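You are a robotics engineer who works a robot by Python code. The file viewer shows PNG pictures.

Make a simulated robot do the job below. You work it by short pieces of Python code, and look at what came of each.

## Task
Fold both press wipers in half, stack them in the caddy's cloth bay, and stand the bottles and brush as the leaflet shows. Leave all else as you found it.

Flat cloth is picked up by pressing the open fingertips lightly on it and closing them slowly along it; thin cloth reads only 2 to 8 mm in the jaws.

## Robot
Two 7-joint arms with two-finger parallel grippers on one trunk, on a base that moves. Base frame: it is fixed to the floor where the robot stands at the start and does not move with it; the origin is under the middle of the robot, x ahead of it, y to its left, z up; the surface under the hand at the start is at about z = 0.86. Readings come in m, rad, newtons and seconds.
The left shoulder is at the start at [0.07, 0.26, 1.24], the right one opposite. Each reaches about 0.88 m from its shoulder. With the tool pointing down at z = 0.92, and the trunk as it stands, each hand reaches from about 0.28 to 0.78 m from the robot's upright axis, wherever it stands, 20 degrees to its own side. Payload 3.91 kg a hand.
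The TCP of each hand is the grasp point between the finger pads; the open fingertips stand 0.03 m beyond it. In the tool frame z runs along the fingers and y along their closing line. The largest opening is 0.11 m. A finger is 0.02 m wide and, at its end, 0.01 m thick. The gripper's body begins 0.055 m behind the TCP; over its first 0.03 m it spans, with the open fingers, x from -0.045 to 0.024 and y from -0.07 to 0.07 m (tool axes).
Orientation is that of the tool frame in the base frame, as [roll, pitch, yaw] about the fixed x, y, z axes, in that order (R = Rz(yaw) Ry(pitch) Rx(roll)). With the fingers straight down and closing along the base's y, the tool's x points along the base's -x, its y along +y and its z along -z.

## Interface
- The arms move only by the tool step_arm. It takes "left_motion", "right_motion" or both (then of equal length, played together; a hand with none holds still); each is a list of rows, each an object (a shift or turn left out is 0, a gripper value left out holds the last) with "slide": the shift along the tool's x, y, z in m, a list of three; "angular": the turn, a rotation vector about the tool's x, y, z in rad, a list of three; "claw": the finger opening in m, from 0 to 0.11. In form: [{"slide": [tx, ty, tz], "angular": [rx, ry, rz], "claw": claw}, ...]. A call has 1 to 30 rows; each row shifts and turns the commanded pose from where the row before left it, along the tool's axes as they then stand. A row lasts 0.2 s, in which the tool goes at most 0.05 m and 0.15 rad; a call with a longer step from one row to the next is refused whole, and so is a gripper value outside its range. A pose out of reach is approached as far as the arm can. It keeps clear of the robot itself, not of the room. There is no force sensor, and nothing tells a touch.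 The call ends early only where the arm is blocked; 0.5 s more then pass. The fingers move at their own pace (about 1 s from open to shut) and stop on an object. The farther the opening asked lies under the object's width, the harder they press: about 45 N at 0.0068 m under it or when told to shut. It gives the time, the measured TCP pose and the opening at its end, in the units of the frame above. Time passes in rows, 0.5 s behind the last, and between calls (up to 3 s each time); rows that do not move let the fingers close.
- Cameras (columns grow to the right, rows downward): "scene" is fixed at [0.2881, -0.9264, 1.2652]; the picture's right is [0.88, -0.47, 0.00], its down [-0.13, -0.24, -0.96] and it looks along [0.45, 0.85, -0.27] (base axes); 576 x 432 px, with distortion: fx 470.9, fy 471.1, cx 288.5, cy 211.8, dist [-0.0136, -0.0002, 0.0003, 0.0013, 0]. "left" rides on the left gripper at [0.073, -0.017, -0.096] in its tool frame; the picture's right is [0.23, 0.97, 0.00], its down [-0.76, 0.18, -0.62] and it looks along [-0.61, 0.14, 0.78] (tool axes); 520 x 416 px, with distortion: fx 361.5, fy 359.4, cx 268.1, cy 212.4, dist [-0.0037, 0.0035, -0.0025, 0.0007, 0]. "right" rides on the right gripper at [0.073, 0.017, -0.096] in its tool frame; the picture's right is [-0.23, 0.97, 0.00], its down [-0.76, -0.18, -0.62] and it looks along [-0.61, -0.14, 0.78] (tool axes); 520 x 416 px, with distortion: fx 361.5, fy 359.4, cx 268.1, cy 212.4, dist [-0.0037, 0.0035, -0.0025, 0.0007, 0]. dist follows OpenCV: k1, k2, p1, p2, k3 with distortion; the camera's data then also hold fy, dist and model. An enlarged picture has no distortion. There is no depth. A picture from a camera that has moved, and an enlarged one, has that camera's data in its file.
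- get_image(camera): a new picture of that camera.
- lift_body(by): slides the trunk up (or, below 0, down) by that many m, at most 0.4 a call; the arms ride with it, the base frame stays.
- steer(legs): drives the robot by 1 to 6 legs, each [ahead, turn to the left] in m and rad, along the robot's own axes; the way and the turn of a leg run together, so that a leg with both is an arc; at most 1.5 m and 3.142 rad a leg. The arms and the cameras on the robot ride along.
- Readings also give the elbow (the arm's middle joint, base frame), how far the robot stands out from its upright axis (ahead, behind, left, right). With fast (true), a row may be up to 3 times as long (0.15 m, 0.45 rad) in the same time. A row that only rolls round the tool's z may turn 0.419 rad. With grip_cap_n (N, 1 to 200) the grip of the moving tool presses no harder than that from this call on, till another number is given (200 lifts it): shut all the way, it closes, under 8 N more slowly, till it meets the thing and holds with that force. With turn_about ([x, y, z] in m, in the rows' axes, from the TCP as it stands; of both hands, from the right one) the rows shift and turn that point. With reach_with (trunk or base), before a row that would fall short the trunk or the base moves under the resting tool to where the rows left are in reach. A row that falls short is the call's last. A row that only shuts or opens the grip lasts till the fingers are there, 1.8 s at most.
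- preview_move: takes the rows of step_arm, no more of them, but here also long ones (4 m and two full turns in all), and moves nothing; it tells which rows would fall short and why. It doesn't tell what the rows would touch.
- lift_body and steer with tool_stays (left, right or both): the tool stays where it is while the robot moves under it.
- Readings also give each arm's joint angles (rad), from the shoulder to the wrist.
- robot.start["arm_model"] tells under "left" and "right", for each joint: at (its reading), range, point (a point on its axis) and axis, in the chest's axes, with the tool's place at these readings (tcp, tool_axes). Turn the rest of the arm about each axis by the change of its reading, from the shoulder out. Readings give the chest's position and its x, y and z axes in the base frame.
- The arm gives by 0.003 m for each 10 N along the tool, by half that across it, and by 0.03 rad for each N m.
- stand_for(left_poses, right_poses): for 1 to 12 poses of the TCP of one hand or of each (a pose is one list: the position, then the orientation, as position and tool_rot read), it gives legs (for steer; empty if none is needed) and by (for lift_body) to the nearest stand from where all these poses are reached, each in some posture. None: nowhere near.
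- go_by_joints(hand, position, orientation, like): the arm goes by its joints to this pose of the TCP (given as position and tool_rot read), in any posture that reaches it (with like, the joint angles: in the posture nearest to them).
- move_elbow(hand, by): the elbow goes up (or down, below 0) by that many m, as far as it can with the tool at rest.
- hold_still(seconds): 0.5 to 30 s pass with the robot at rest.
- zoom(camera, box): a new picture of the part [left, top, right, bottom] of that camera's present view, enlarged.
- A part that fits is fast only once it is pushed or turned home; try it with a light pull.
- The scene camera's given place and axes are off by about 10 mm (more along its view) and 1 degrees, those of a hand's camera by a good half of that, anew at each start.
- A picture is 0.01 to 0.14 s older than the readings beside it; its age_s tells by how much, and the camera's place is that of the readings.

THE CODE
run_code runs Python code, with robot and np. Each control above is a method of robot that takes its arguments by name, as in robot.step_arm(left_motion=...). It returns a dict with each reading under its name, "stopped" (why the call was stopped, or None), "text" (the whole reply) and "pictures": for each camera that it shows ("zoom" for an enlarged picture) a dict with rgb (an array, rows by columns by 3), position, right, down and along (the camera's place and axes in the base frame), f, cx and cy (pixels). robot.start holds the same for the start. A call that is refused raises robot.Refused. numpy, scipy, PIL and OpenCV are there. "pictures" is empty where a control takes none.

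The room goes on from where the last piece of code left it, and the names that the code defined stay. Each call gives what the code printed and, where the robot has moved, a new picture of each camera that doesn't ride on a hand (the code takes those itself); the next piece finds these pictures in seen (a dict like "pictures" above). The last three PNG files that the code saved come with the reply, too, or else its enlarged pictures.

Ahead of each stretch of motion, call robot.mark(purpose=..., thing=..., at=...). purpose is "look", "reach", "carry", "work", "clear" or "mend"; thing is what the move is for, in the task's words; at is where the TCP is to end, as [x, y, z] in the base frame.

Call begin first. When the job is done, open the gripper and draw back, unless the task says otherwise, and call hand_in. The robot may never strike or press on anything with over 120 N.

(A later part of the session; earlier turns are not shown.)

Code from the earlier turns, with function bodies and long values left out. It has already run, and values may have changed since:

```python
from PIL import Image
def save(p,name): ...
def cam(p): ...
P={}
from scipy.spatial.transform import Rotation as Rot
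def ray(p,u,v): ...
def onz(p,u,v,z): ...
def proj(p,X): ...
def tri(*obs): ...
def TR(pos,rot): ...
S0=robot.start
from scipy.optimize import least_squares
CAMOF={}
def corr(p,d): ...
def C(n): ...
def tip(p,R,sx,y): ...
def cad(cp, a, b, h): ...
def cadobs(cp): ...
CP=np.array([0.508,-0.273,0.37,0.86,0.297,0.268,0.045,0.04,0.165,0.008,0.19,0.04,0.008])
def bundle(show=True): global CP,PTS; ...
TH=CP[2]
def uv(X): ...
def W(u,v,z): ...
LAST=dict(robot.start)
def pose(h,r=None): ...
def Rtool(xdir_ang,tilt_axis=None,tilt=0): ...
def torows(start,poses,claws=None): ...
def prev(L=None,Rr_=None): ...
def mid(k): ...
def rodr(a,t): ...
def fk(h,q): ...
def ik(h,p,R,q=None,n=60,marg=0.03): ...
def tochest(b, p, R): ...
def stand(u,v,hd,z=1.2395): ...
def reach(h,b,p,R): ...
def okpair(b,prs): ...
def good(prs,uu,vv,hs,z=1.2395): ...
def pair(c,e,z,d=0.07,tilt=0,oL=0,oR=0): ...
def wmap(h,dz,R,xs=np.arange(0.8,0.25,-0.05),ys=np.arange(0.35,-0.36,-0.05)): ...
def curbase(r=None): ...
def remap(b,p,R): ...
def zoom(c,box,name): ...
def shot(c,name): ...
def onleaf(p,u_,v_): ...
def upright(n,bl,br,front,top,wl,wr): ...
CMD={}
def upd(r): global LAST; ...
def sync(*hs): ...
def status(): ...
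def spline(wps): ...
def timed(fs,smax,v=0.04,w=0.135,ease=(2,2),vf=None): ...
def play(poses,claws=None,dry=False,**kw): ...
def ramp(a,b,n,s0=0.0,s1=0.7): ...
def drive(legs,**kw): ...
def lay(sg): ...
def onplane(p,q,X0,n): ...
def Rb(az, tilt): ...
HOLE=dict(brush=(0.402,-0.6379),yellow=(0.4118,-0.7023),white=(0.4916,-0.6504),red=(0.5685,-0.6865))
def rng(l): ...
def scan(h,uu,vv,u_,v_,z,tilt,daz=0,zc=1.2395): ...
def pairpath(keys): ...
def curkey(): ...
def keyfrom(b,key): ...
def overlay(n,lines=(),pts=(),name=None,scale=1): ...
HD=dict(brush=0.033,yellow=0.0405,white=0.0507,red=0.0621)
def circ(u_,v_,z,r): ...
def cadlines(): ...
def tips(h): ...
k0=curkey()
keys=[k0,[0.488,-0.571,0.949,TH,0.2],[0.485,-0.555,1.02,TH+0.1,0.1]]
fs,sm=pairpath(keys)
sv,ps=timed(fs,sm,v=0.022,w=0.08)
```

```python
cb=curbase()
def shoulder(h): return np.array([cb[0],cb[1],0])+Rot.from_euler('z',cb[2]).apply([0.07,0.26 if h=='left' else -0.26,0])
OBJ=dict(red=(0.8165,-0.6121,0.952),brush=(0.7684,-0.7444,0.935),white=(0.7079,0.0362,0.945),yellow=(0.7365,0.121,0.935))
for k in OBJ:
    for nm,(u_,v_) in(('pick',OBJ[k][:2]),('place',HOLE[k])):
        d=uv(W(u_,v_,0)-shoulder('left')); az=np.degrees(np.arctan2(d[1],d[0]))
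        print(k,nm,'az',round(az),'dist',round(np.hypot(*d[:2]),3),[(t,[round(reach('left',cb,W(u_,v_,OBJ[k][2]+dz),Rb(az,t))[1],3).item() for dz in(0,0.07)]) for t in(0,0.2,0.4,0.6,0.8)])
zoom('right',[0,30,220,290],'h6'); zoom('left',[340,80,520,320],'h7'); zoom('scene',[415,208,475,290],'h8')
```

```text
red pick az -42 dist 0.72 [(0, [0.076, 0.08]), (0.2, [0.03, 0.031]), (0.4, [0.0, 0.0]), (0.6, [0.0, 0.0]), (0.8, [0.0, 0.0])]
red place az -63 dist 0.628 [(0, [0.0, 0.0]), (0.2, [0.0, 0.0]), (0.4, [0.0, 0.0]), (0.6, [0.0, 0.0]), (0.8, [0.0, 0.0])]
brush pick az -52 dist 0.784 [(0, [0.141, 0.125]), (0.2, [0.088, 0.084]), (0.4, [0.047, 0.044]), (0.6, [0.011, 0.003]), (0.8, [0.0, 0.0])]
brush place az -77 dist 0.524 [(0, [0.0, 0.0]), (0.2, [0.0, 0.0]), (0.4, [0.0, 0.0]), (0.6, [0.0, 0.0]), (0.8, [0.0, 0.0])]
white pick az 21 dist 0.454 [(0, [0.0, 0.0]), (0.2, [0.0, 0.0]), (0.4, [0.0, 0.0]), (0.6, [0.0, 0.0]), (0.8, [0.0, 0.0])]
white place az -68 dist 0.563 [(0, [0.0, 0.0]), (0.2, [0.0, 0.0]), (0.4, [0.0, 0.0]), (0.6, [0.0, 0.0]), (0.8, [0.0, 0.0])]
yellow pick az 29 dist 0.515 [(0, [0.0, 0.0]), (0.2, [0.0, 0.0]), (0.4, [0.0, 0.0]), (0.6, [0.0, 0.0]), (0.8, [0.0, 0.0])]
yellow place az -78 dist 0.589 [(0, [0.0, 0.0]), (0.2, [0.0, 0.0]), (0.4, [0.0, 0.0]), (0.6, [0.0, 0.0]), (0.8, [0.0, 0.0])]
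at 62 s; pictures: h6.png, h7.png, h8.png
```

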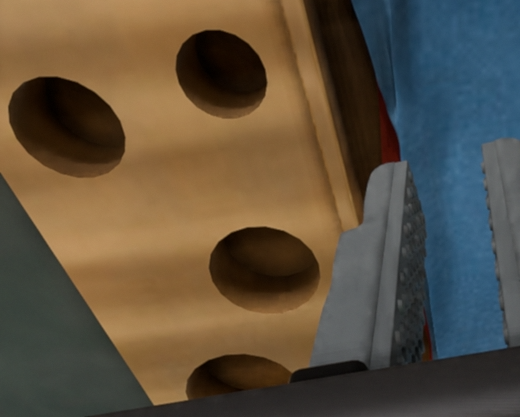

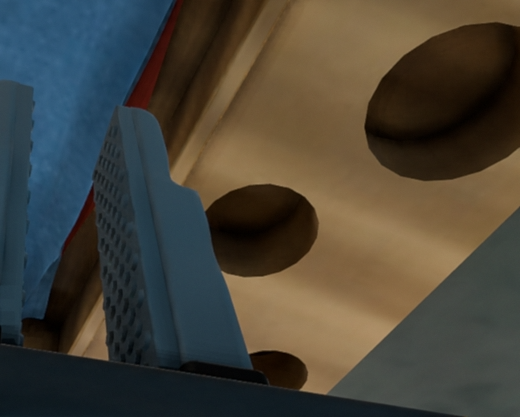

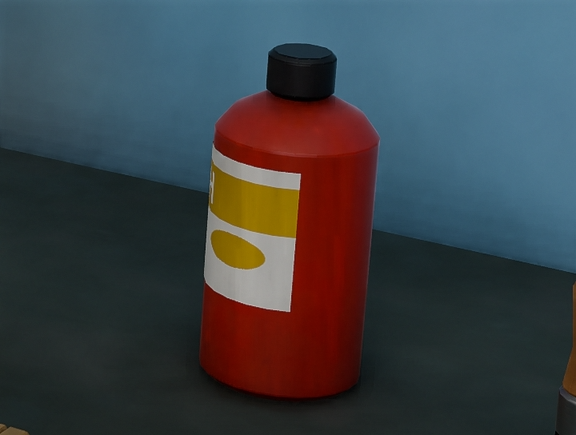

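```python
from scipy.ndimage import map_coordinates, gaussian_filter
def projN(p,X):
    X=np.asarray(X,float)-p['position']; z=X@p['along']; x=X@p['right']/z; y=X@p['down']/z
    if 'dist' in p:
        k1,k2,p1,p2,k3=p['dist']; r2=x*x+y*y; s=1+k1*r2+k2*r2*r2
        x,y=x*s+2*p1*x*y+p2*(r2+2*x*x), y*s+p1*(r2+2*y*y)+2*p2*x*y
    return np.c_[p['f']*x+p['cx'],p.get('fy',p['f'])*y+p['cy']]
def onzN(p,Q,z): return np.array([onz(p,*q,z) for q in Q])
def rim(n,k,zb,rg=12,centre=None):
    p=C(n); rgb=P[n]['rgb'].astype(float); g=gaussian_filter(np.log(rgb[...,0]+8),0.8); c0=centre if centre is not None else HOLE[k]
    q=projN(p,np.array(circ(*c0,zb,HD[k]/2))[:-1]); cc=q.mean(0); out=[]
    for i in range(len(q)):
        t=q[(i+1)%len(q)]-q[i-1]; nn=np.array([t[1],-t[0]])/np.linalg.norm(t)
        if nn@(q[i]-cc)<0: nn=-nn
        s=np.arange(-rg,rg+.01,0.25); xy=q[i]+s[:,None]*nn
        if xy.min()<1 or xy[:,0].max()>g.shape[1]-2 or xy[:,1].max()>g.shape[0]-2: continue
        pr_=map_coordinates(g,xy[:,::-1].T,order=1); d=np.gradient(pr_); d=gaussian_filter(d,2); j=d.argmax()
        o=xy[min(j+14,len(s)-1)].astype(int); col=rgb[o[1],o[0]]
        if 3<j<len(s)-4 and d[j]>0.008 and col[0]>1.35*col[2] and col[1]>0.55*col[0]: out.append(xy[j])
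    return np.array(out)
RIM={}
zb=CP[3]+CP[7]
for n,ks in dict(c1=['brush','yellow','white'],c2=['brush','white','red'],p9=['brush','yellow','white'],z4=['brush','yellow','white','red'],hr1=['brush','yellow'],h1=['brush','white','red'],h2=['white','red'],r12=['brush'],h6=['brush','yellow','white'],h7=['white','red']).items():
    for k in ks:
        Q=rim(n,k,zb,rg=7 if CAMOF[n]=='scene' else 14)
        if len(Q)<10: print(n,k,'few'); continue
        X=np.array([uv(x)[:2] for x in onzN(C(n),Q,zb)])
        s=least_squares(lambda a:np.linalg.norm(X-a[:2],axis=1)-a[2],[*HOLE[k],HD[k]/2],loss='cauchy',f_scale=0.0004)
        RIM[n,k]=Q[abs(s.fun)<0.001]; print(n,CAMOF[n],k,len(RIM[n,k]),s.x[:2],round(2*s.x[2],4))
```

```text
c1 scene brush 32 [ 0.4022 -0.6377] 0.0326
c1 scene yellow 32 [ 0.412 -0.702] 0.0405
c1 scene white 32 [ 0.4918 -0.6497] 0.0504
c2 scene brush 32 [ 0.4022 -0.6376] 0.0326
c2 scene white 32 [ 0.4919 -0.6496] 0.0504
c2 scene red 28 [ 0.5693 -0.6856] 0.0622
p9 scene brush 32 [ 0.4023 -0.6375] 0.0326
p9 scene yellow 32 [ 0.412  -0.7018] 0.0405
p9 scene white 32 [ 0.492  -0.6495] 0.0504
z4 scene brush 32 [ 0.4023 -0.6374] 0.0325
z4 scene yellow 32 [ 0.4122 -0.7017] 0.0405
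z4 scene white 32 [ 0.492  -0.6494] 0.0502
z4 scene red 28 [ 0.5697 -0.6854] 0.0623
hr1 right brush 31 [ 0.4022 -0.639 ] 0.0321
hr1 right yellow 19 [ 0.4127 -0.7026] 0.0398
h1 right brush 30 [ 0.4022 -0.6392] 0.0319
h1 right white 32 [ 0.4914 -0.6505] 0.0495
h1 right red 29 [ 0.5687 -0.6856] 0.0612
h2 left white 32 [ 0.489  -0.6493] 0.05
h2 left red 18 [ 0.5666 -0.686 ] 0.0619
r12 right brush 30 [ 0.4002 -0.6382] 0.0317
h6 right brush 28 [ 0.4021 -0.6368] 0.0321
h6 right yellow 24 [ 0.4123 -0.7002] 0.0399
h6 right white 28 [ 0.4916 -0.6483] 0.0497
h7 left white 24 [ 0.49   -0.6509] 0.0504
h7 left red 22 [ 0.5681 -0.6875] 0.0625
at 62 s; pictures: none, as the robot has not moved
```

```python
def prof(n,c,pairs):
    p=C(n); o=p['position']; D=np.linalg.norm((W(*c,0)-o)[:2])
    for a,b in pairs:
        da=ray(p,*a)[1]; db=ray(p,*b)[1]; A=np.arctan2(da[1],da[0]); B=np.arctan2(db[1],db[0]); dm=da+db
        zc=o[2]+D*dm[2]/np.linalg.norm(dm[:2]); am=(A+B)/2; a0=np.arctan2(*(W(*c,0)-o)[1::-1])
        print(n,'z %.4f diam %.4f lateral off %.4f'%(zc,2*D*np.sin(abs(A-B)/2),D*(am-a0)))
prof('h8',OBJ['red'][:2],[((199.5,355),(361.5,366)),((207,250),(371,260)),((215,132),(380,142)),((267,70),(336,73))])
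zoom('scene',[478,250,530,312],'h9'); zoom('scene',[172,184,226,240],'h10')
```

```text
h8 z 0.8620 diam 0.0601 lateral off 0.0004
h8 z 0.9060 diam 0.0601 lateral off 0.0001
h8 z 0.9540 diam 0.0597 lateral off 0.0000
h8 z 0.9800 diam 0.0248 lateral off 0.0000
at 62 s; pictures: h9.png, h10.png
```

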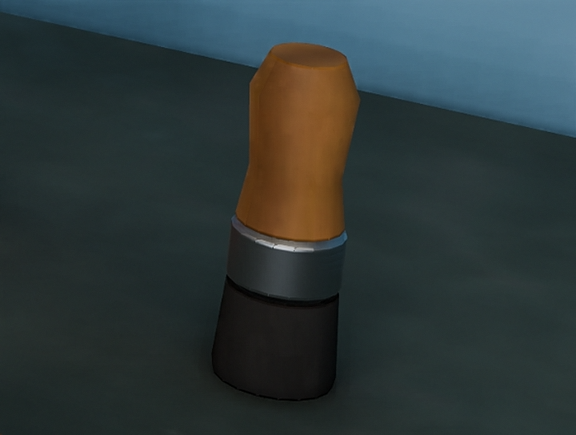

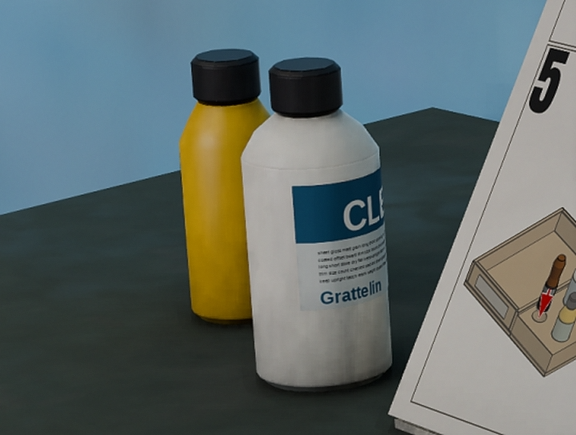

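```python
prof('h9',OBJ['brush'][:2],[((212,358),(336,372)),((225,285),(339,298)),((231,222),(347,236)),((248,165),(345,176)),((249,88),(360,98)),((268,50),(346,58))])
prof('h10',(0.706,0.032),[((256,366),(392,362)),((241,160),(380,156)),((269,85),(342,83))])
prof('h10',(0.7355,0.117),[((180,145),(281,142)),((191,78),(260,76))])
pl_=CMD['left']; print(uv(pl_[0]),uv(pl_[1][:,0]),uv(CMD['right'][0]))
cb=curbase()
def armpts(h,q):
    p,R,pts,axs=fk(h,q); Rb_=Rot.from_euler('z',cb[2]).as_matrix(); o=np.array([cb[0],cb[1],cb[3]])
    return [uv(Rb_@x+o) for x in pts]
for k,az,t in(('red',-38,0.45),('brush',-48,0.75)):
    q,e=ik('left',*tochest(cb,W(*OBJ[k]),Rb(az,t)),q=LAST['left_joint angles']); print(k,e,q,armpts('left',q)[3:])
```

```text
h9 z 0.8619 diam 0.0294 lateral off 0.0006
h9 z 0.8827 diam 0.0268 lateral off 0.0005
h9 z 0.9003 diam 0.0272 lateral off 0.0005
h9 z 0.9165 diam 0.0226 lateral off 0.0002
h9 z 0.9377 diam 0.0256 lateral off 0.0003
h9 z 0.9482 diam 0.0180 lateral off 0.0007
h10 z 0.8631 diam 0.0478 lateral off 0.0006
h10 z 0.9393 diam 0.0481 lateral off 0.0001
h10 z 0.9660 diam 0.0251 lateral off 0.0000
h10 z 0.9256 diam 0.0370 lateral off 0.0004
h10 z 0.9511 diam 0.0251 lateral off 0.0003
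[ 0.5549 -0.551   1.0199] [0.995  0.0998 0.    ] [ 0.4156 -0.565   1.0199]
red 0.0001473407299108312 [ 1.6984  0.223  -2.4793  0.771  -0.6577  0.321  -0.554 ] [array([ 0.5873, -0.3545,  1.2635]), array([ 0.7033, -0.54  ,  1.1802]), array([ 0.7513, -0.5611,  1.1231]), array([ 0.7701, -0.5759,  1.0736])]
brush 0.0001548813498202339 [ 1.5323 -0.0089 -2.5288  0.5051 -0.4172  0.166  -0.5422] [array([ 0.5268, -0.4161,  1.2004]), array([ 0.6365, -0.6077,  1.1224]), array([ 0.6816, -0.648 ,  1.074 ]), array([ 0.7067, -0.6759,  1.0338])]
at 62 s; pictures: none, as the robot has not moved
```

```python
def toolcam(h):
    p,R=TR(S0[h+'_position'],S0[h+'_tool_rot']); c=C(h+'0'); return R.T@(c['position']-p),[R.T@c[k] for k in('right','down','along')]
def camat(h,p,R):
    t,ax=toolcam(h); c=dict(C(h+'0')); c['position']=p+R@t; c['right'],c['down'],c['along']=[R@a for a in ax]; return c
for (u_,v_,z_,az) in((0.44,-0.86,1.13,-100),(0.44,-0.86,1.13,-112),(0.43,-0.85,1.16,-112),(0.43,-0.85,1.16,-120)):
    PK=(W(u_,v_,z_),Rtool(TH+np.radians(az))); c=camat('right',*PK)
    q,e=ik('right',*tochest(cb,*PK),q=LAST['right_joint angles'])
    print((u_,v_,z_,az),round(e,4),q,armpts('right',q)[3],{k:proj(c,W(*HOLE[k],zb)).round(0).tolist() for k in HOLE})
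```

```text
(0.44, -0.86, 1.13, -100) 0.0315 [ 1.9026 -0.2171 -2.5356  0.4226 -1.3691  1.1103 -0.0188] [ 0.2189 -0.673   1.3353] {'brush': [377.0, 205.0], 'yellow': [355.0, 165.0], 'white': [302.0, 221.0], 'red': [232.0, 219.0]}
(0.44, -0.86, 1.13, -112) 0.0344 [ 2.0193 -0.1224 -2.5356  0.7624 -1.014   1.0408  0.5645] [ 0.1889 -0.6922  1.3793] {'brush': [415.0, 185.0], 'yellow': [383.0, 148.0], 'white': [339.0, 213.0], 'red': [269.0, 222.0]}
(0.43, -0.85, 1.16, -112) 0.0237 [ 2.0701 -0.1289 -2.5356  0.7622 -1.0998  1.0675  0.4956] [ 0.1853 -0.6848  1.3965] {'brush': [395.0, 169.0], 'yellow': [364.0, 133.0], 'white': [324.0, 197.0], 'red': [258.0, 206.0]}
(0.43, -0.85, 1.16, -120) 0.0237 [ 2.0701 -0.1289 -2.5356  0.7623 -1.0997  1.0675  0.6353] [ 0.1853 -0.6848  1.3965] {'brush': [417.0, 153.0], 'yellow': [380.0, 120.0], 'white': [347.0, 190.0], 'red': [281.0, 206.0]}
at 62 s; pictures: none, as the robot has not moved
```

```python
for (u_,v_,z_,az,t) in((0.39,-0.85,1.12,-112,0),(0.38,-0.86,1.13,-118,0),(0.40,-0.87,1.12,-115,0.15),(0.41,-0.88,1.13,-115,0.25)):
    a=TH+np.radians(az); R=Rtool(a); R=R@Rot.from_rotvec([t,0,0]).as_matrix()
    PK=(W(u_,v_,z_),R); c=camat('right',*PK)
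    q,e=ik('right',*tochest(cb,*PK),q=LAST['right_joint angles'])
    print((u_,v_,z_,az,t),uv(R[:,2]),round(e,4),q,armpts('right',q)[3],uv(c['position']),{k:proj(c,W(*HOLE[k],zb)).round(0).tolist() for k in HOLE})
```

```text
(0.39, -0.85, 1.12, -112, 0) [ 0.  0. -1.] 0.0001 [ 2.0832 -0.035  -2.5356  0.9653 -0.9877  0.9549  0.6004] [ 0.1608 -0.7103  1.4032] [ 0.3519 -0.9127  1.2235] {'brush': [372.0, 204.0], 'yellow': [337.0, 170.0], 'white': [299.0, 231.0], 'red': [231.0, 240.0]}
(0.38, -0.86, 1.13, -118, 0) [ 0.  0. -1.] 0.0001 [ 2.0938 -0.0162 -2.5356  0.9535 -1.0255  0.9652  0.6521] [ 0.1547 -0.7142  1.407 ] [ 0.3356 -0.9184  1.2335] {'brush': [384.0, 200.0], 'yellow': [347.0, 170.0], 'white': [316.0, 232.0], 'red': [252.0, 245.0]}
(0.4, -0.87, 1.12, -115, 0.15) [ 0.1354 -0.0632 -0.9888] 0.0 [ 2.092   0.0636 -2.4425  1.0567 -0.9032  0.7553  0.717 ] [ 0.1345 -0.7334  1.4084] [ 0.3448 -0.9242  1.2206] {'brush': [431.0, 211.0], 'yellow': [396.0, 174.0], 'white': [353.0, 233.0], 'red': [284.0, 238.0]}
(0.41, -0.88, 1.13, -115, 0.25) [ 0.2242 -0.1046 -0.9689] 0.0 [ 2.1024  0.1095 -2.3958  1.0938 -0.8601  0.6531  0.7402] [ 0.1208 -0.7426  1.4125] [ 0.3458 -0.93    1.2274] {'brush': [468.0, 213.0], 'yellow': [433.0, 173.0], 'white': [384.0, 231.0], 'red': [314.0, 230.0]}
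at 62 s; pictures: none, as the robot has not moved
```

```python
OBJ=dict(red=(0.8167,-0.6121,0.952),brush=(0.7682,-0.744,0.94),white=(0.706,0.032,0.94),yellow=(0.7355,0.117,0.93))
AZ=dict(red=(0,0),white=(118,95),yellow=(100,95),brush=(60,90))
cb0=curbase()
for hd in(-75,-80,-85,-90):
    b=(cb0[0],cb0[1],TH+np.radians(hd),cb0[3]); q=np.array(LAST['left_joint angles']); print(hd)
    q,e=ik('left',*tochest(b,*CMD['left']),q=q); print('  now',round(e,3),q.round(2))
    for k in('red','white','yellow','brush'):
        for j,(u_,v_) in enumerate((OBJ[k][:2],HOLE[k])):
            es=[]
            for dz in(0.08,0):
                q,e=ik('left',*tochest(b,W(u_,v_,OBJ[k][2]+dz),Rb(AZ[k][j],0)),q=q,n=120); es.append(round(float(e),3))
            print('  ',k,j,es,q.round(2))
```

```text
-75
  now 0.0 [ 2.09  1.01 -2.16  2.06 -1.39  0.24  0.82]
   red 0 [0.0, 0.0] [ 1.74  0.85 -2.33  0.74 -1.2   0.53 -0.32]
   red 1 [0.0, 0.0] [ 1.75  0.78 -1.98  1.54 -1.29  0.13  0.49]
   white 0 [0.0, 0.0] [ 1.48  2.5  -1.75  1.61 -1.33  0.06  0.9 ]
   white 1 [0.0, 0.0] [ 1.69  0.78 -1.9   1.85 -1.31  0.02  2.45]
   yellow 0 [0.0, 0.0] [ 1.5   2.43 -1.84  1.15 -1.3   0.18  0.23]
   yellow 1 [0.0, 0.0] [ 1.63  0.54 -1.84  1.72 -1.33  0.02  2.56]
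   brush 0 [0.034, 0.029] [ 1.5   0.41 -2.54  0.13 -1.15  0.99  0.8 ]
   brush 1 [0.225, 0.193] [ 1.35 -0.11 -2.54  0.06 -1.44  0.99  1.56]
-80
  now 0.0 [ 2.18  1.15 -2.23  2.14 -1.43  0.23  0.84]
   red 0 [0.0, 0.0] [ 1.85  1.02 -2.42  0.9  -1.16  0.48 -0.26]
   red 1 [0.0, 0.0] [ 1.85  0.91 -2.14  1.65 -1.21  0.14  0.55]
   white 0 [0.025, 0.0] [ 1.21  2.54 -2.    1.61 -0.92  0.27  0.98]
   white 1 [0.0, 0.0] [-1.05  2.45  0.51  1.98 -0.78  0.11  2.6 ]
   yellow 0 [0.0, 0.0] [ 1.01  2.3  -2.54  1.29 -0.19  0.64  0.87]
   yellow 1 [0.0, 0.033] [-1.12  2.54  0.68  1.96 -0.81  0.11  2.72]
   brush 0 [0.011, 0.044] [-1.12  2.54 -0.13  1.14 -0.15  0.73  1.73]
   brush 1 [0.0, 0.007] [-1.12  2.54  0.7   2.14 -0.87  0.01  2.78]
-85
  now 0.0 [ 2.47  1.24 -2.54  2.2  -1.41  0.22  0.85]
   red 0 [0.0, 0.0] [ 1.96  1.17 -2.49  0.98 -1.18  0.42 -0.27]
   red 1 [0.0, 0.0] [ 1.95  1.04 -2.26  1.74 -1.19  0.13  0.58]
   white 0 [0.0, 0.0] [ 0.93  2.44 -2.41  1.59 -0.27  0.46  1.22]
   white 1 [0.0, 0.0] [-0.9   2.52  0.14  2.07 -0.49  0.1   2.66]
   yellow 0 [0.0, 0.0] [ 1.16  2.42 -2.54  1.16 -0.4   0.69  0.69]
   yellow 1 [0.0, 0.001] [-1.12  2.54  0.6   1.97 -0.79  0.1   2.78]
   brush 0 [0.0, 0.03] [-1.12  2.46 -0.26  1.11 -0.03  0.8   1.79]
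   brush 1 [0.0, 0.0] [-1.02  2.54  0.48  2.22 -0.72 -0.03  2.83]
-90
  now 0.039 [ 2.45  1.31 -2.54  2.23 -1.44  0.18  0.92]
   red 0 [0.016, 0.0] [ 2.09  1.33 -2.51  1.   -1.26  0.33 -0.34]
   red 1 [0.0, 0.0] [ 2.14  1.14 -2.51  1.82 -1.13  0.13  0.6 ]
   white 0 [0.0, 0.0] [ 0.99  2.5  -2.54  1.51 -0.24  0.52  1.2 ]
   white 1 [0.0, 0.0] [-0.82  2.46 -0.03  2.13 -0.42  0.05  2.65]
   yellow 0 [0.0, 0.0] [ 1.28  2.51 -2.54  0.99 -0.58  0.74  0.52]
   yellow 1 [0.0, 0.0] [-1.    2.54  0.33  2.05 -0.6   0.07  2.84]
   brush 0 [0.0, 0.008] [-1.12  2.31 -0.17  1.05 -0.23  0.79  1.62]
   brush 1 [0.0, 0.0] [-0.93  2.53  0.25  2.29 -0.57 -0.08  2.84]
at 62 s; pictures: none, as the robot has not moved
```

```python
cb0=curbase(); b=(cb0[0],cb0[1],TH+np.radians(-75),cb0[3])
AZ=dict(red=(-5,-5,0.1),white=(118,95,0.0),yellow=(100,95,0.0),brush=(0,55,0.3))
seq=[CMD['left']]
for k in('red','white','yellow','brush'):
    for j,(u_,v_) in enumerate((OBJ[k][:2],HOLE[k])):
        for dz in(0.09,0,0.09): seq.append((W(u_,v_,OBJ[k][2]+dz),Rb(AZ[k][j],AZ[k][2])))
prev([remap(b,*s) for s in seq[:14]])
prev([remap(b,*s) for s in [seq[0]]+seq[12:]])
```

```text
left hand would fall short: row 8, 9, 10, 11, 14 (row 8: joint 3, 5 at its end (1 is at the shoulder); short by 0.502 m and 1.466 rad; another posture of the arm reaches the last pose; with reach_with the robot looks for a place from which the rows are in reach)
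left hand would fall short: row 3, 4, 5, 6 (row 3: joint 3, 4, 5 at its end (1 is at the shoulder); short by 0.57 m and 0.052 rad; another posture of the arm reaches the last pose; with reach_with the robot looks for a place from which the rows are in reach)
at 62 s; pictures: scene
```

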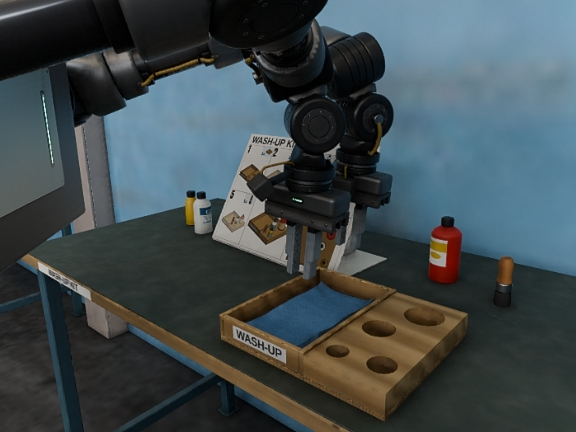

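```python
def short(r):
    t=r['text']; return 'ok' if 'every row' in t else t[:170]
def pv(b,seq): return short(robot.preview_move(left_motion=torows(pose('left'),[remap(b,*s) for s in seq])))
def at(k,j,az,t,dz): 
    u_,v_=(OBJ[k][:2],HOLE[k])[j]; return (W(u_,v_,OBJ[k][2]+dz),Rb(az,t))
for hd in(-47,-55,-60,-65):
    b=(cb0[0],cb0[1],TH+np.radians(hd),cb0[3])
    via=lambda az:(W(0.60,-0.12,1.05),Rb(az,0))
    print(hd,'white',pv(b,[CMD['left'],via(70),at('white',0,118,0,.09),at('white',0,118,0,0),at('white',0,118,0,.09),via(110),at('white',1,95,0,.09),at('white',1,95,0,0)]))
    print(hd,'yellow',pv(b,[at('white',1,95,0,.09),via(100),at('yellow',0,100,0,.09),at('yellow',0,100,0,0),at('yellow',0,100,0,.09),via(100),at('yellow',1,95,0,.09),at('yellow',1,95,0,0)]))
    for k,az,ts in(('red',-30,(0.1,0.2,0.3,0.4)),('brush',-45,(0.3,0.4,0.5,0.6,0.7))):
        print(hd,k,[(t,pv(b,[CMD['left'],at(k,0,az,t,.08),at(k,0,az,t,0),at(k,0,az,t,.08)])=='ok') for t in ts])
```

```text
-47 white left hand would fall short: row 2, 3, 4, 5, 6, 7, 8 (row 2: joint 3, 5 at its end (1 is at the shoulder); short by 0.05 m and 0.122 rad; another posture of the arm reache
-47 yellow left hand would fall short: row 1, 2, 3, 4, 5, 6, 7, 8 (row 1: the arm would meet the other arm; short by 0.007 m and 0.087 rad; the last pose is in reach with the trunk 
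-47 red [(0.1, False), (0.2, False), (0.3, False), (0.4, True)]
-47 brush [(0.3, False), (0.4, False), (0.5, False), (0.6, False), (0.7, True)]
-55 white left hand would fall short: row 2, 3, 4, 5, 6, 7 (row 2: joint 3, 4, 5 at its end (1 is at the shoulder); short by 0.121 m and 0.314 rad; another posture of the arm reach
-55 yellow left hand would fall short: row 2, 3, 4, 5, 6, 7, 8 (row 2: joint 3, 4 at its end (1 is at the shoulder); short by 0.16 m and 0.017 rad; the last pose is in reach with th
-55 red [(0.1, False), (0.2, True), (0.3, True), (0.4, True)]
-55 brush [(0.3, False), (0.4, False), (0.5, True), (0.6, True), (0.7, True)]
-60 white left hand would fall short: row 2, 3, 4, 5, 6, 7 (row 2: joint 3, 4, 5 at its end (1 is at the shoulder); short by 0.165 m and 0.419 rad; another posture of the arm reach
-60 yellow left hand would fall short: row 2, 3, 4, 5, 6, 7, 8 (row 2: joint 3, 4 at its end (1 is at the shoulder); short by 0.219 m and 0.035 rad; another posture of the arm reach
-60 red [(0.1, False), (0.2, True), (0.3, True), (0.4, True)]
-60 brush [(0.3, False), (0.4, True), (0.5, True), (0.6, True), (0.7, True)]
-65 white left hand would fall short: row 2, 3, 4, 5, 6, 7 (row 2: joint 3, 4, 5 at its end (1 is at the shoulder); short by 0.21 m and 0.541 rad; another posture of the arm reache
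-65 yellow left hand would fall short: row 2, 3, 4, 5, 6, 7 (row 2: joint 4 at its end (1 is at the shoulder); short by 0.266 m and 0.035 rad; another posture of the arm reaches the
-65 red [(0.1, True), (0.2, True), (0.3, True), (0.4, True)]
-65 brush [(0.3, True), (0.4, True), (0.5, True), (0.6, True), (0.7, True)]
at 62 s; pictures: scene
```

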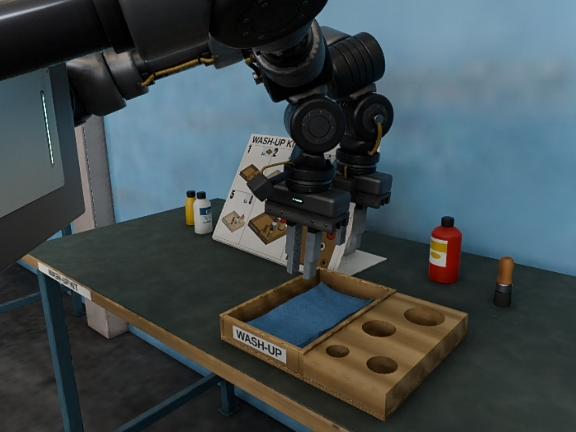

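```python
for hd,zc in((-45,1.24),(-45,1.15),(-45,1.33),(-40,1.24)):
    b=(cb0[0],cb0[1],TH+np.radians(hd),zc)
    for uvia,zvia in((0.65,1.0),(0.67,1.05)):
        via=lambda az,v_:(W(uvia,v_,zvia),Rb(az,0))
        out=[(W(0.6,-0.5,1.04),Rb(30,0)),via(60,-0.35),via(90,-0.12),at('white',0,118,0,.07),at('white',0,118,0,0),at('white',0,118,0,.05),via(110,-0.12),via(100,-0.35),(W(0.55,-0.52,1.04),Rb(95,0))]
        print(hd,zc,uvia,pv(b,out))
```

```text
-45 1.24 0.65 left hand would fall short: row 3, 4, 5, 6, 7 (row 3: joint 3, 5 at its end (1 is at the shoulder); short by 0.01 m and 0.017 rad; another posture of the arm reaches the 
-45 1.24 0.67 left hand would fall short: row 3, 4, 5, 6, 7 (row 3: joint 3, 5 at its end (1 is at the shoulder); short by 0.031 m and 0.07 rad; another posture of the arm reaches the 
-45 1.15 0.65 left hand would fall short: row 3, 4, 5, 6, 7, 8 (row 3: joint 3, 5 at its end (1 is at the shoulder); short by 0.049 m and 0.105 rad; another posture of the arm reaches 
-45 1.15 0.67 left hand would fall short: row 3, 4, 5, 6, 7, 8 (row 3: joint 3, 5 at its end (1 is at the shoulder); short by 0.067 m and 0.157 rad; another posture of the arm reaches 
-45 1.33 0.65 ok
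-45 1.33 0.67 left hand would fall short: row 4, 5 (row 4: joint 3, 5 at its end (1 is at the shoulder); short by 0.126 m and 0.384 rad; another posture of the arm reaches the last pos
-40 1.24 0.65 left hand would fall short: row 4, 5, 6, 7, 9 (row 4: joint 3, 5 at its end (1 is at the shoulder); short by 0.106 m and 0.314 rad; the last pose is in reach with the tru
-40 1.24 0.67 left hand would fall short: row 4, 5, 6, 7, 9 (row 4: joint 3, 5 at its end (1 is at the shoulder); short by 0.125 m and 0.384 rad; the last pose is in reach with the tru
at 62 s; pictures: scene
```

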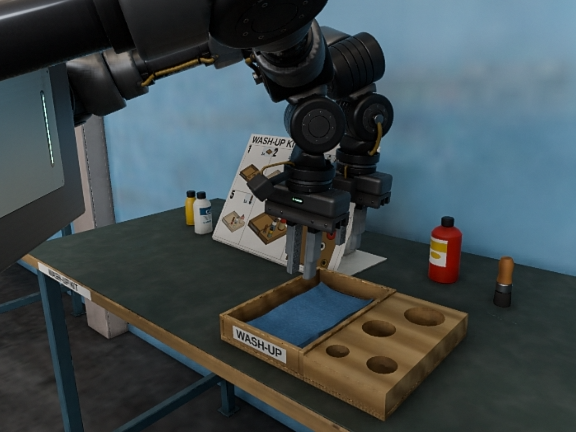

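```python
OBJ['red']=(0.8167,-0.6121,0.945)
G=(W(*OBJ['red']),Rb(-15,0.17)); PRE=(G[0]-0.088*G[1][:,2],G[1])
b=(cb0[0],cb0[1],TH+np.radians(-64),cb0[3])
chk=pv(b,[CMD['left'],PRE,G,at('red',0,-15,.17,.065),at('red',1,-15,.17,.065),at('red',1,-15,.17,0)]); print(chk)
if chk=='ok':
    robot.mark(purpose='reach',thing='red bottle',at=[float(x) for x in G[0]])
    drive([[0,float(np.radians(-17))]]); status(); cb=curbase()
    RbZ=Rot.from_euler('z',cb[2]).as_matrix()
    park=(RbZ@[0.42,-0.2,0]+[cb[0],cb[1],1.055],Rtool(cb[2]+np.radians(225)))
    fs={'left':spline([CMD['left'],PRE]),'right':spline([CMD['right'],park])}
    sv,ps=timed(fs,1)
    if play(ps,dry=True):
        n=len(sv); play(ps,{'left':ramp(0.017,0.08,n)}); status(); shot('left','l14'); zoom('scene',[390,150,520,300],'p17')
```

```text
ok
left [ 0.4456 -0.6865  1.0202] w 0.0177 err mm [0. 0. 0.] rot [0. 0. 0.] [1.93, 0.227, -2.103, 1.491, -1.246, 0.436, 0.553]
right [ 0.3042 -0.6616  1.0186] w 0.0176 err mm [0. 0. 0.] rot [0. 0. 0.] [1.892, -0.115, -1.911, 1.513, -1.134, 0.415, 2.32]
t 64.3 base [ 0.0459 -0.2541  1.2409] hd -63.8 [0.631, 0.284, 0.396, 0.324]
12 rows: every row is in reach
left [ 0.8028 -0.6074  1.0311] w 0.0799 err mm [ 0.5  0.8 -0.6] rot [-0.001  0.003  0.005] [1.892, 0.611, -2.316, 0.885, -1.211, 0.401, -0.426]
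right [ 0.0542 -0.7195  1.055 ] w 0.0176 err mm [ 2.1 -0.2  0. ] rot [ 0.     0.003 -0.004] [2.053, 0.522, -1.932, 2.253, -1.227, 0.255, 2.491]
t 67.2 base [ 0.0459 -0.2541  1.2403] hd -63.8 [0.703, 0.284, 0.598, 0.497]
at 67 s; pictures: scene, l14.png, p17.png
```

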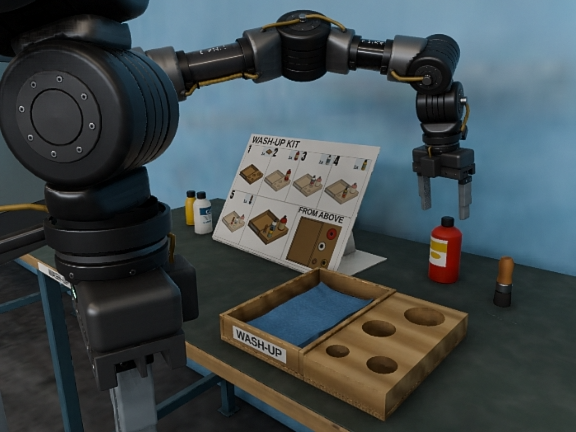

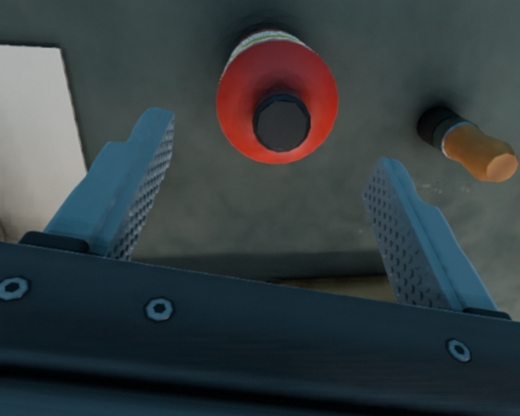

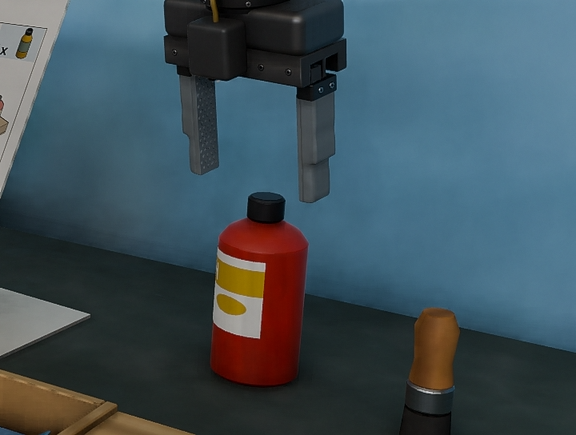

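```python
zoom('left',[190,10,390,170],'h11'); zoom('left',[400,90,520,195],'h12')
X,e=tri((C('l14'),282,125),(C('h8'),302,51)); print('red cap',uv(X),e)
X,e=tri((C('l14'),502,167),(C('h9'),307,54)); print('brush top',uv(X),e)
Q=[(217,100),(339,100),(276,164),(234,57),(322,57),(237,148),(318,146)]
X=np.array([uv(x)[:2] for x in onzN(C('l14'),Q,0.954)]); s=least_squares(lambda a:np.linalg.norm(X-a[:2],axis=1)-a[2],[0.81,-0.61,0.03]); print(s.x,s.fun)
overlay('h11',[circ(*OBJ['red'][:2],0.954,0.03),circ(*OBJ['red'][:2],0.862,0.03),circ(*OBJ['red'][:2],0.988,0.0115)],scale=2)
```

```text
red cap [ 0.8162 -0.6128  0.9882] [0.0009, 0.0009]
brush top [ 0.7736 -0.7434  0.9469] [0.0012, 0.0012]
[ 0.8165 -0.6139  0.0309] [-0.0003  0.0001  0.0005  0.0003 -0.0001 -0.0002 -0.0003]
at 67 s; pictures: h11.png, h12.png, h11_o.png
```

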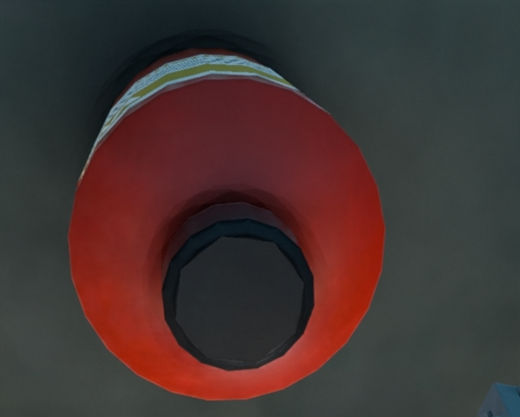

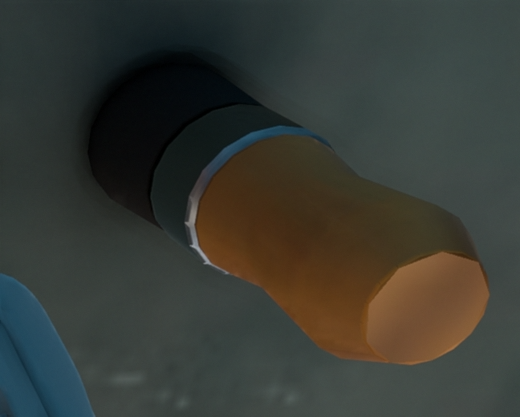

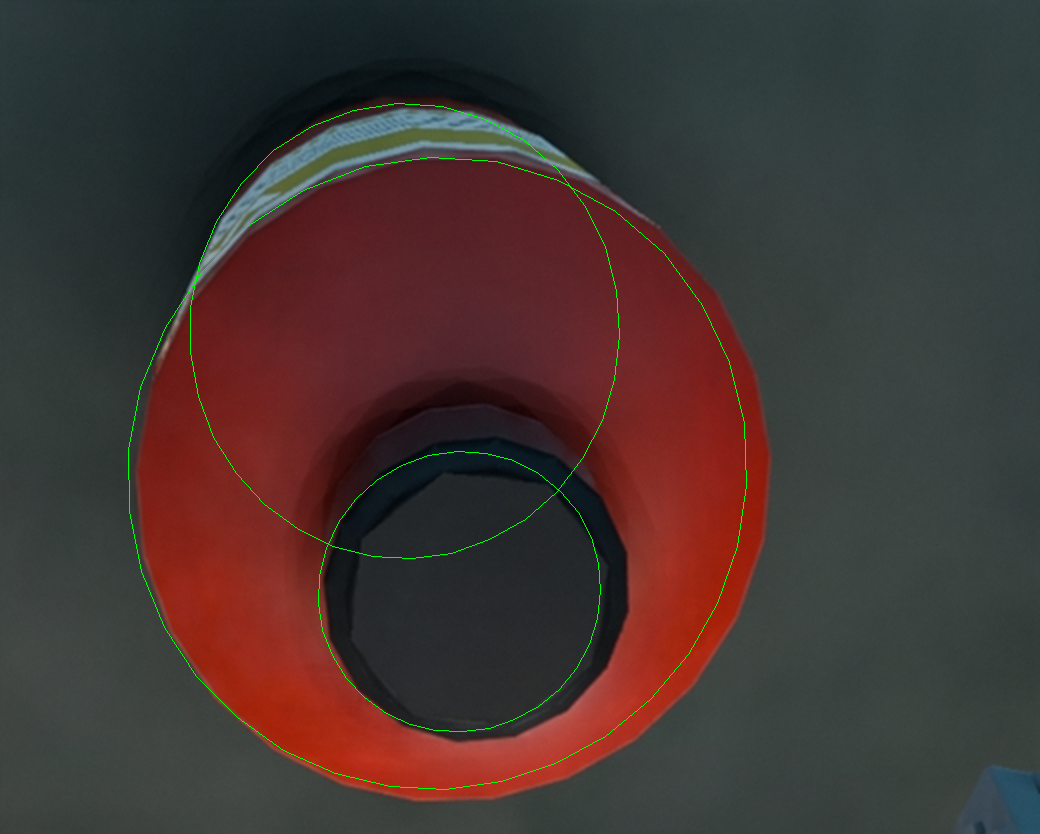

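```python
def move(h,wps,claws=None,v=0.04,w=0.135,vf=None,ease=(2,2),post=(),pre=(),check=True,**kw):
    sv,ps=timed({h:spline([CMD[h]]+list(wps))},len(wps),v=v,w=w,vf=vf,ease=ease)
    n=len(sv); cl=ramp(*claws[:2],n,*claws[2:]) if claws else [None]*n
    ps[h]=[CMD[h]]*len(pre)+ps[h]+[ps[h][-1]]*len(post); cl=list(pre)+cl+list(post)
    if check and not play(ps,dry=True): return False
    return play(ps,{h:cl},**kw)
def L3(p): return [float(x) for x in p]
OBJ['red']=(0.8163,-0.6138,0.945); OBJ['brush']=(0.7725,-0.7435,0.94)
G=(W(*OBJ['red']),Rb(-15,0.17))
robot.mark(purpose='reach',thing='red bottle',at=L3(G[0]))
move('left',[G],v=0.022,post=[None,0.0],grip_cap_n=25); status(); GR=pose('left')
shot('left','l15'); zoom('scene',[400,170,490,290],'p18')
```

```text
9 rows: every row is in reach
left [ 0.8144 -0.6116  0.9451] w 0.0598 err mm [-1.9  2.2  0.1] rot [-0.     0.005  0.005] [1.656, 0.578, -2.194, 0.675, -1.148, 0.349, -0.52]
right [ 0.0548 -0.7194  1.055 ] w 0.0176 err mm [ 2.7 -0.1  0. ] rot [ 0.     0.003 -0.004] [2.049, 0.522, -1.934, 2.253, -1.225, 0.253, 2.491]
t 70.8 base [ 0.0459 -0.2541  1.2417] hd -63.8 [0.714, 0.284, 0.608, 0.496]
at 71 s; pictures: scene, l15.png, p18.png
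```

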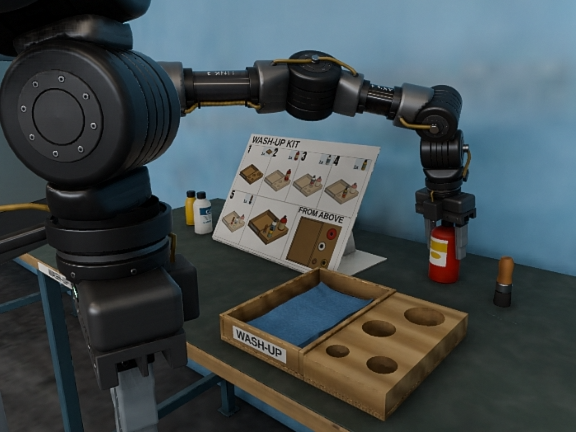

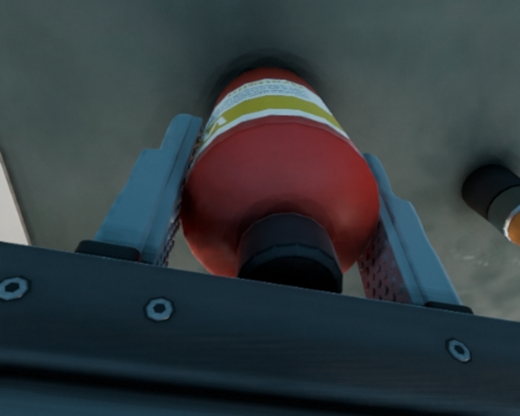

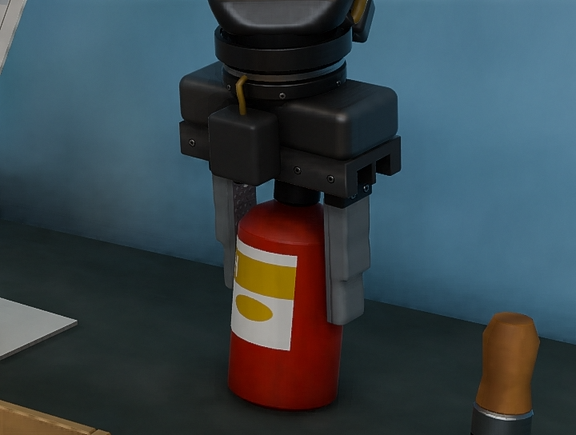

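```python
HOLE=dict(brush=(0.402,-0.638),yellow=(0.412,-0.7017),white=(0.491,-0.6497),red=(0.5685,-0.686)); HD=dict(brush=0.032,yellow=0.040,white=0.050,red=0.062)
ZB=0.8975
R=G[1]; hx=HOLE['red']
robot.mark(purpose='carry',thing='red bottle',at=L3(W(*hx,0.952)))
move('left',[(W(0.805,-0.617,0.995),R),(W(0.70,-0.648,1.015),R),(W(hx[0]+0.008,hx[1]+0.002,1.008),R),(W(hx[0]-0.001,hx[1],0.945+ZB-0.86+0.006),R)],vf=lambda s:0.03 if s<3 else 0.012)
status(); print(uv(np.array(LAST['left_elbow'])))
shot('left','l16'); zoom('left',[190,20,350,148],'h13'); zoom('scene',[385,270,465,335],'p19')
```

```text
14 rows: every row is in reach
left [ 0.5676 -0.6845  0.9897] w 0.0598 err mm [0.1 1.5 1.2] rot [-0.001  0.002  0.007] [1.855, 0.417, -2.115, 1.445, -1.227, 0.148, 0.291]
right [ 0.0546 -0.7196  1.055 ] w 0.0176 err mm [ 2.5 -0.4  0. ] rot [ 0.     0.003 -0.004] [2.053, 0.522, -1.932, 2.253, -1.227, 0.257, 2.491]
t 74.0 base [ 0.0459 -0.2541  1.2419] hd -63.7 [0.669, 0.284, 0.472, 0.497]
[ 0.5796 -0.4537  1.3266]
at 74 s; pictures: scene, l16.png, h13.png, p19.png
```

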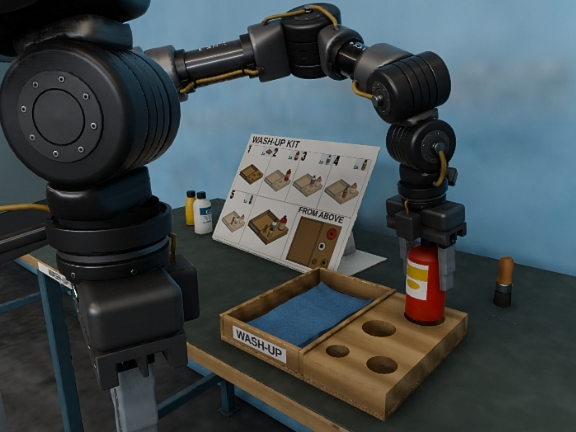

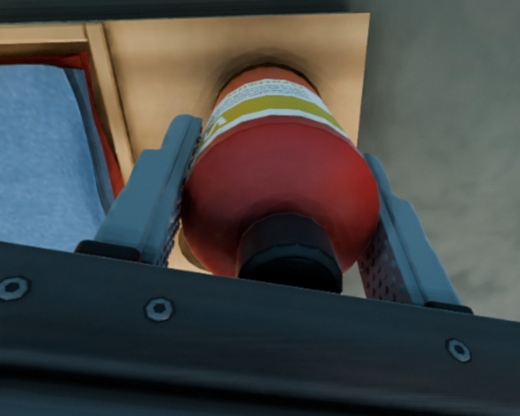

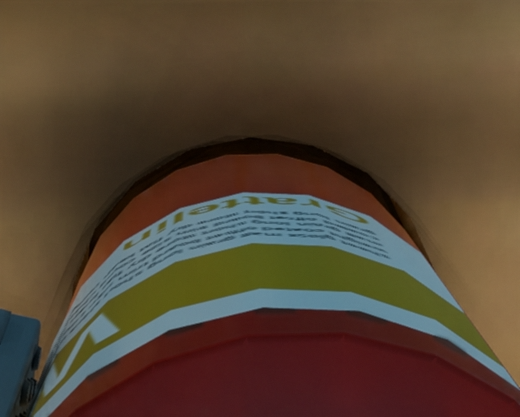

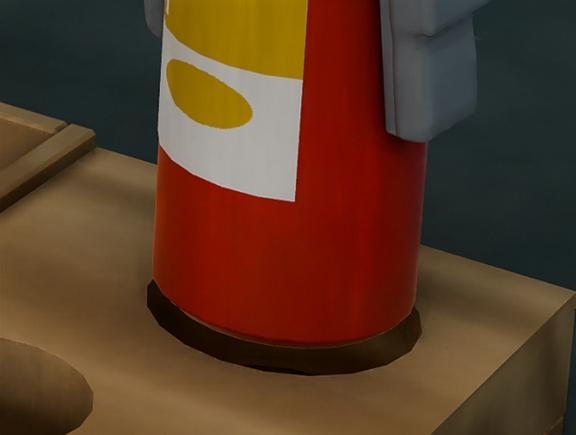

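```python
def fitc(n,Q,z,r,c0):
    X=np.array([uv(x)[:2] for x in onzN(C(n),Q,z)]); s=least_squares(lambda a:np.linalg.norm(X-a,axis=1)-r,c0); return s.x,(s.fun*1000).round(1)
def lateral(n,a,b,c):
    p=C(n); o=p['position']; D=np.linalg.norm((W(*c,0)-o)[:2]); A=[np.arctan2(*ray(p,*q)[1][1::-1]) for q in(a,b)]; a0=np.arctan2(*(W(*c,0)-o)[1::-1])
    return round(D*(np.mean(A)-a0)*1000,2),round(2*D*np.sin(abs(A[0]-A[1])/2),4),'dir',round(np.degrees(a0-TH)+90)
print(fitc('h13',[(82,273),(103,238),(140,194),(205,163),(250,153),(300,159),(350,184),(390,213),(410,240)],0.9075,0.0298,hx))
print(fitc('h13',[(88,245),(110,208),(150,172),(200,147),(252,138),(310,146),(360,169),(398,205)],ZB,0.031,hx))
print('bottle',lateral('p19',(153.5,270),(416,290),hx),'hole',lateral('p19',(147,294),(421,324),hx))
print(fitc('p19',[(158,288),(180,311),(230,334),(290,344),(350,341),(395,325),(412,308)],0.9065,0.0295,hx))
print(fitc('p19',[(148,303),(165,331),(210,360),(260,371),(310,375),(370,368),(405,351),(421,328)],ZB,0.031,hx))
im=P['h13']['rgb'].astype(float); Image.fromarray(np.clip(255*(im/140)**0.6,0,255).astype('uint8')).resize((1040,834),Image.LANCZOS).save('enh.png')
```

```text
(array([ 0.569 , -0.6863]), array([ 0.1, -0.3,  0.1, -0.2,  0.3,  0.2, -0.4,  0.1,  0. ]))
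(array([ 0.569 , -0.6868]), array([ 0.1,  0.2, -0.1, -0.1, -0.1, -0.1,  0.1,  0.1]))
bottle (np.float64(0.13), np.float64(0.0592), 'dir', 114) hole (np.float64(-0.08), np.float64(0.062), 'dir', 114)
(array([ 0.5632, -0.6876]), array([-0.5, -0. ,  0.5,  0.1, -0.3, -0.3,  0.1]))
(array([ 0.5669, -0.6864]), array([-0.6, -0.3,  1.1,  0. , -0.4, -0.4, -0.4,  0.4]))
at 74 s; pictures: enh.png
```

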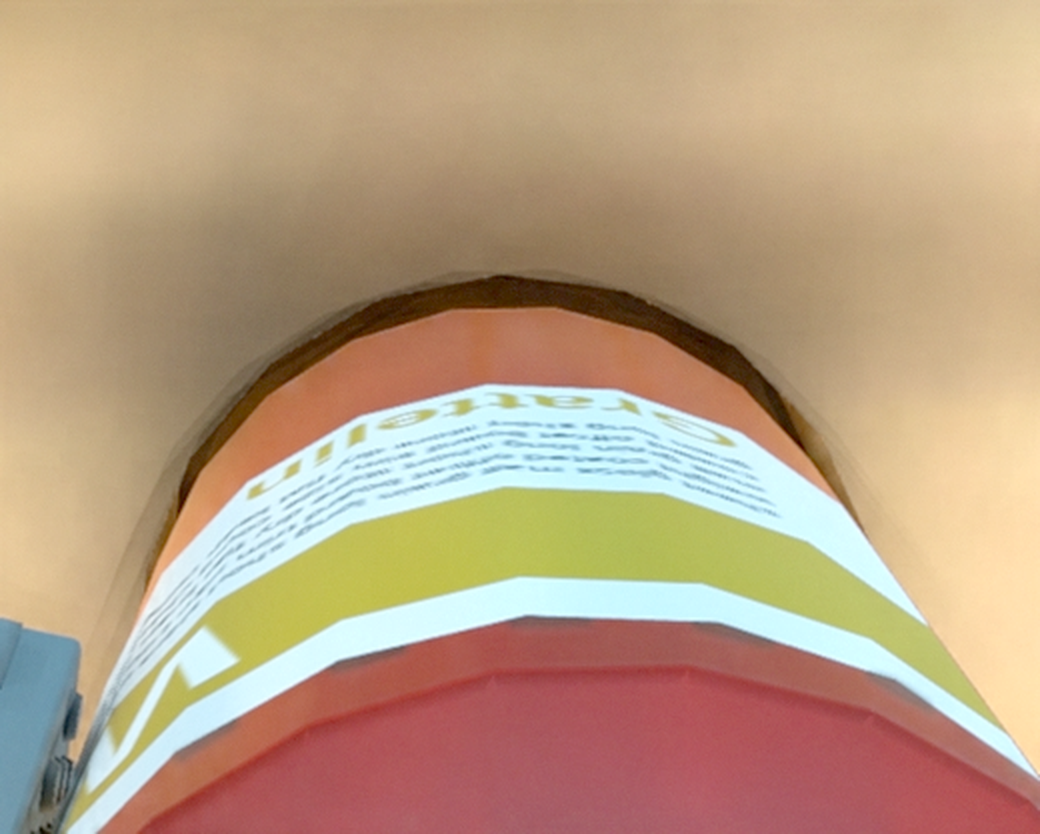

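```python
def err(h='left'): return uv(pose(h)[0]-CMD[h][0])
def insert(du,dv,z1,z2,h='left'):
    p,R=CMD[h]; q=uv(p)+[du,dv,0]
    wps=[(W(q[0],q[1],q[2]-0.002),R),(W(q[0],q[1],z1),R)] if abs(du)+abs(dv)>0.0006 else [(W(q[0],q[1],z1),R)]
    move(h,wps,v=0.004,ease=(0,0),check=False); e=err(h); print('err',e*1000)
    if e[2]>0.0035: return False
    move(h,[(W(q[0],q[1],z2),R)],v=0.008,ease=(0,1),check=False); print('err',err(h)*1000); return True
ok=insert(0,-0.0003,0.9745,0.9505); status()
shot('left','l17'); zoom('scene',[375,220,485,345],'p20')
```

```text
err [ 0.2957 -0.0975  0.9   ]
err [0.1202 2.446  3.6   ]
left [ 0.5676 -0.6839  0.9541] w 0.0598 err mm [0.1 2.4 3.6] rot [-0.004  0.001  0.008] [1.785, 0.414, -2.122, 1.424, -1.183, 0.098, 0.29]
right [ 0.0543 -0.7178  1.0573] w 0.0176 err mm [2.3 1.5 2.3] rot [ 0.     0.003 -0.004] [2.053, 0.522, -1.932, 2.253, -1.227, 0.257, 2.491]
t 76.4 base [ 0.0459 -0.2541  1.2417] hd -63.8 [0.668, 0.284, 0.471, 0.496]
at 76 s; pictures: scene, l17.png, p20.png
```

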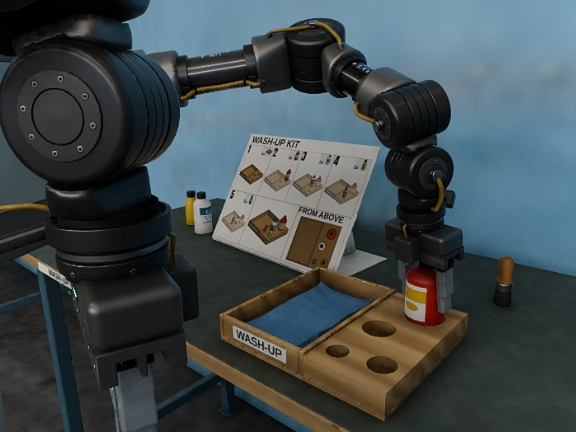

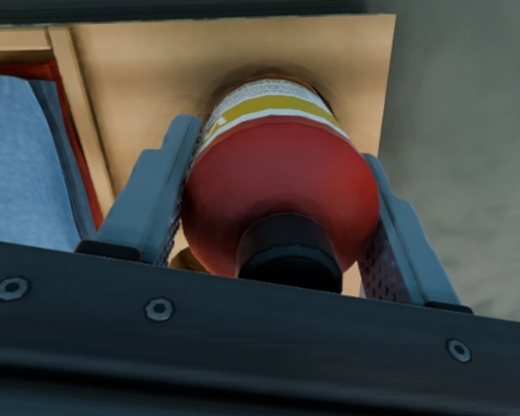

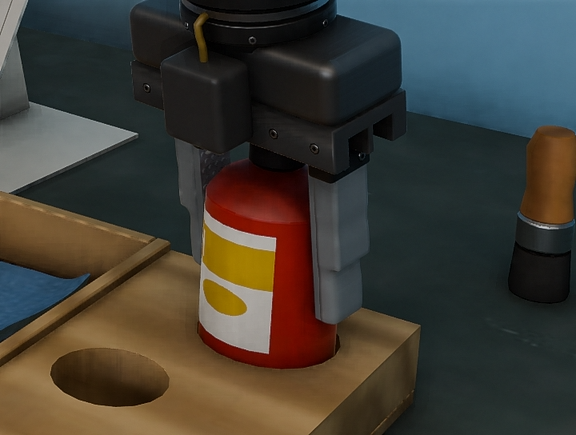

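```python
cb0=curbase()
OBJ['white']=(0.706,0.032,0.935); OBJ['yellow']=(0.7355,0.117,0.925)
def polar(r,az,z): return W(*(uv(np.array([cb0[0],cb0[1],0]))[:2]+r*np.array([np.cos(np.radians(az)),np.sin(np.radians(az))])),z)
for hd in(-25,-20,-15):
    b=(cb0[0],cb0[1],TH+np.radians(hd),cb0[3]); dh=hd+64
    s0=[remap((cb0[0],cb0[1],cb0[2],cb0[3]),*x) for x in[(CMD['left'][0]+[0,0,0.09],CMD['left'][1]),(polar(0.61,-32,1.05),Rb(70,0))]]
    for k,az in(('white',118),('yellow',118)):
        seq=s0+[remap(b,*x) for x in[at(k,0,az,0.0,.085),at(k,0,az,0,0),at(k,0,az,0,.06)]]+[remap(cb0,*x) for x in[at(k,1,90,0,.08),at(k,1,90,0,0)]]
        print(hd,k,short(robot.preview_move(left_motion=torows(pose('left'),seq))))
```

```text
-25 white ok
-25 yellow ok
-20 white ok
-20 yellow ok
-15 white ok
-15 yellow ok
at 76 s; pictures: scene
```

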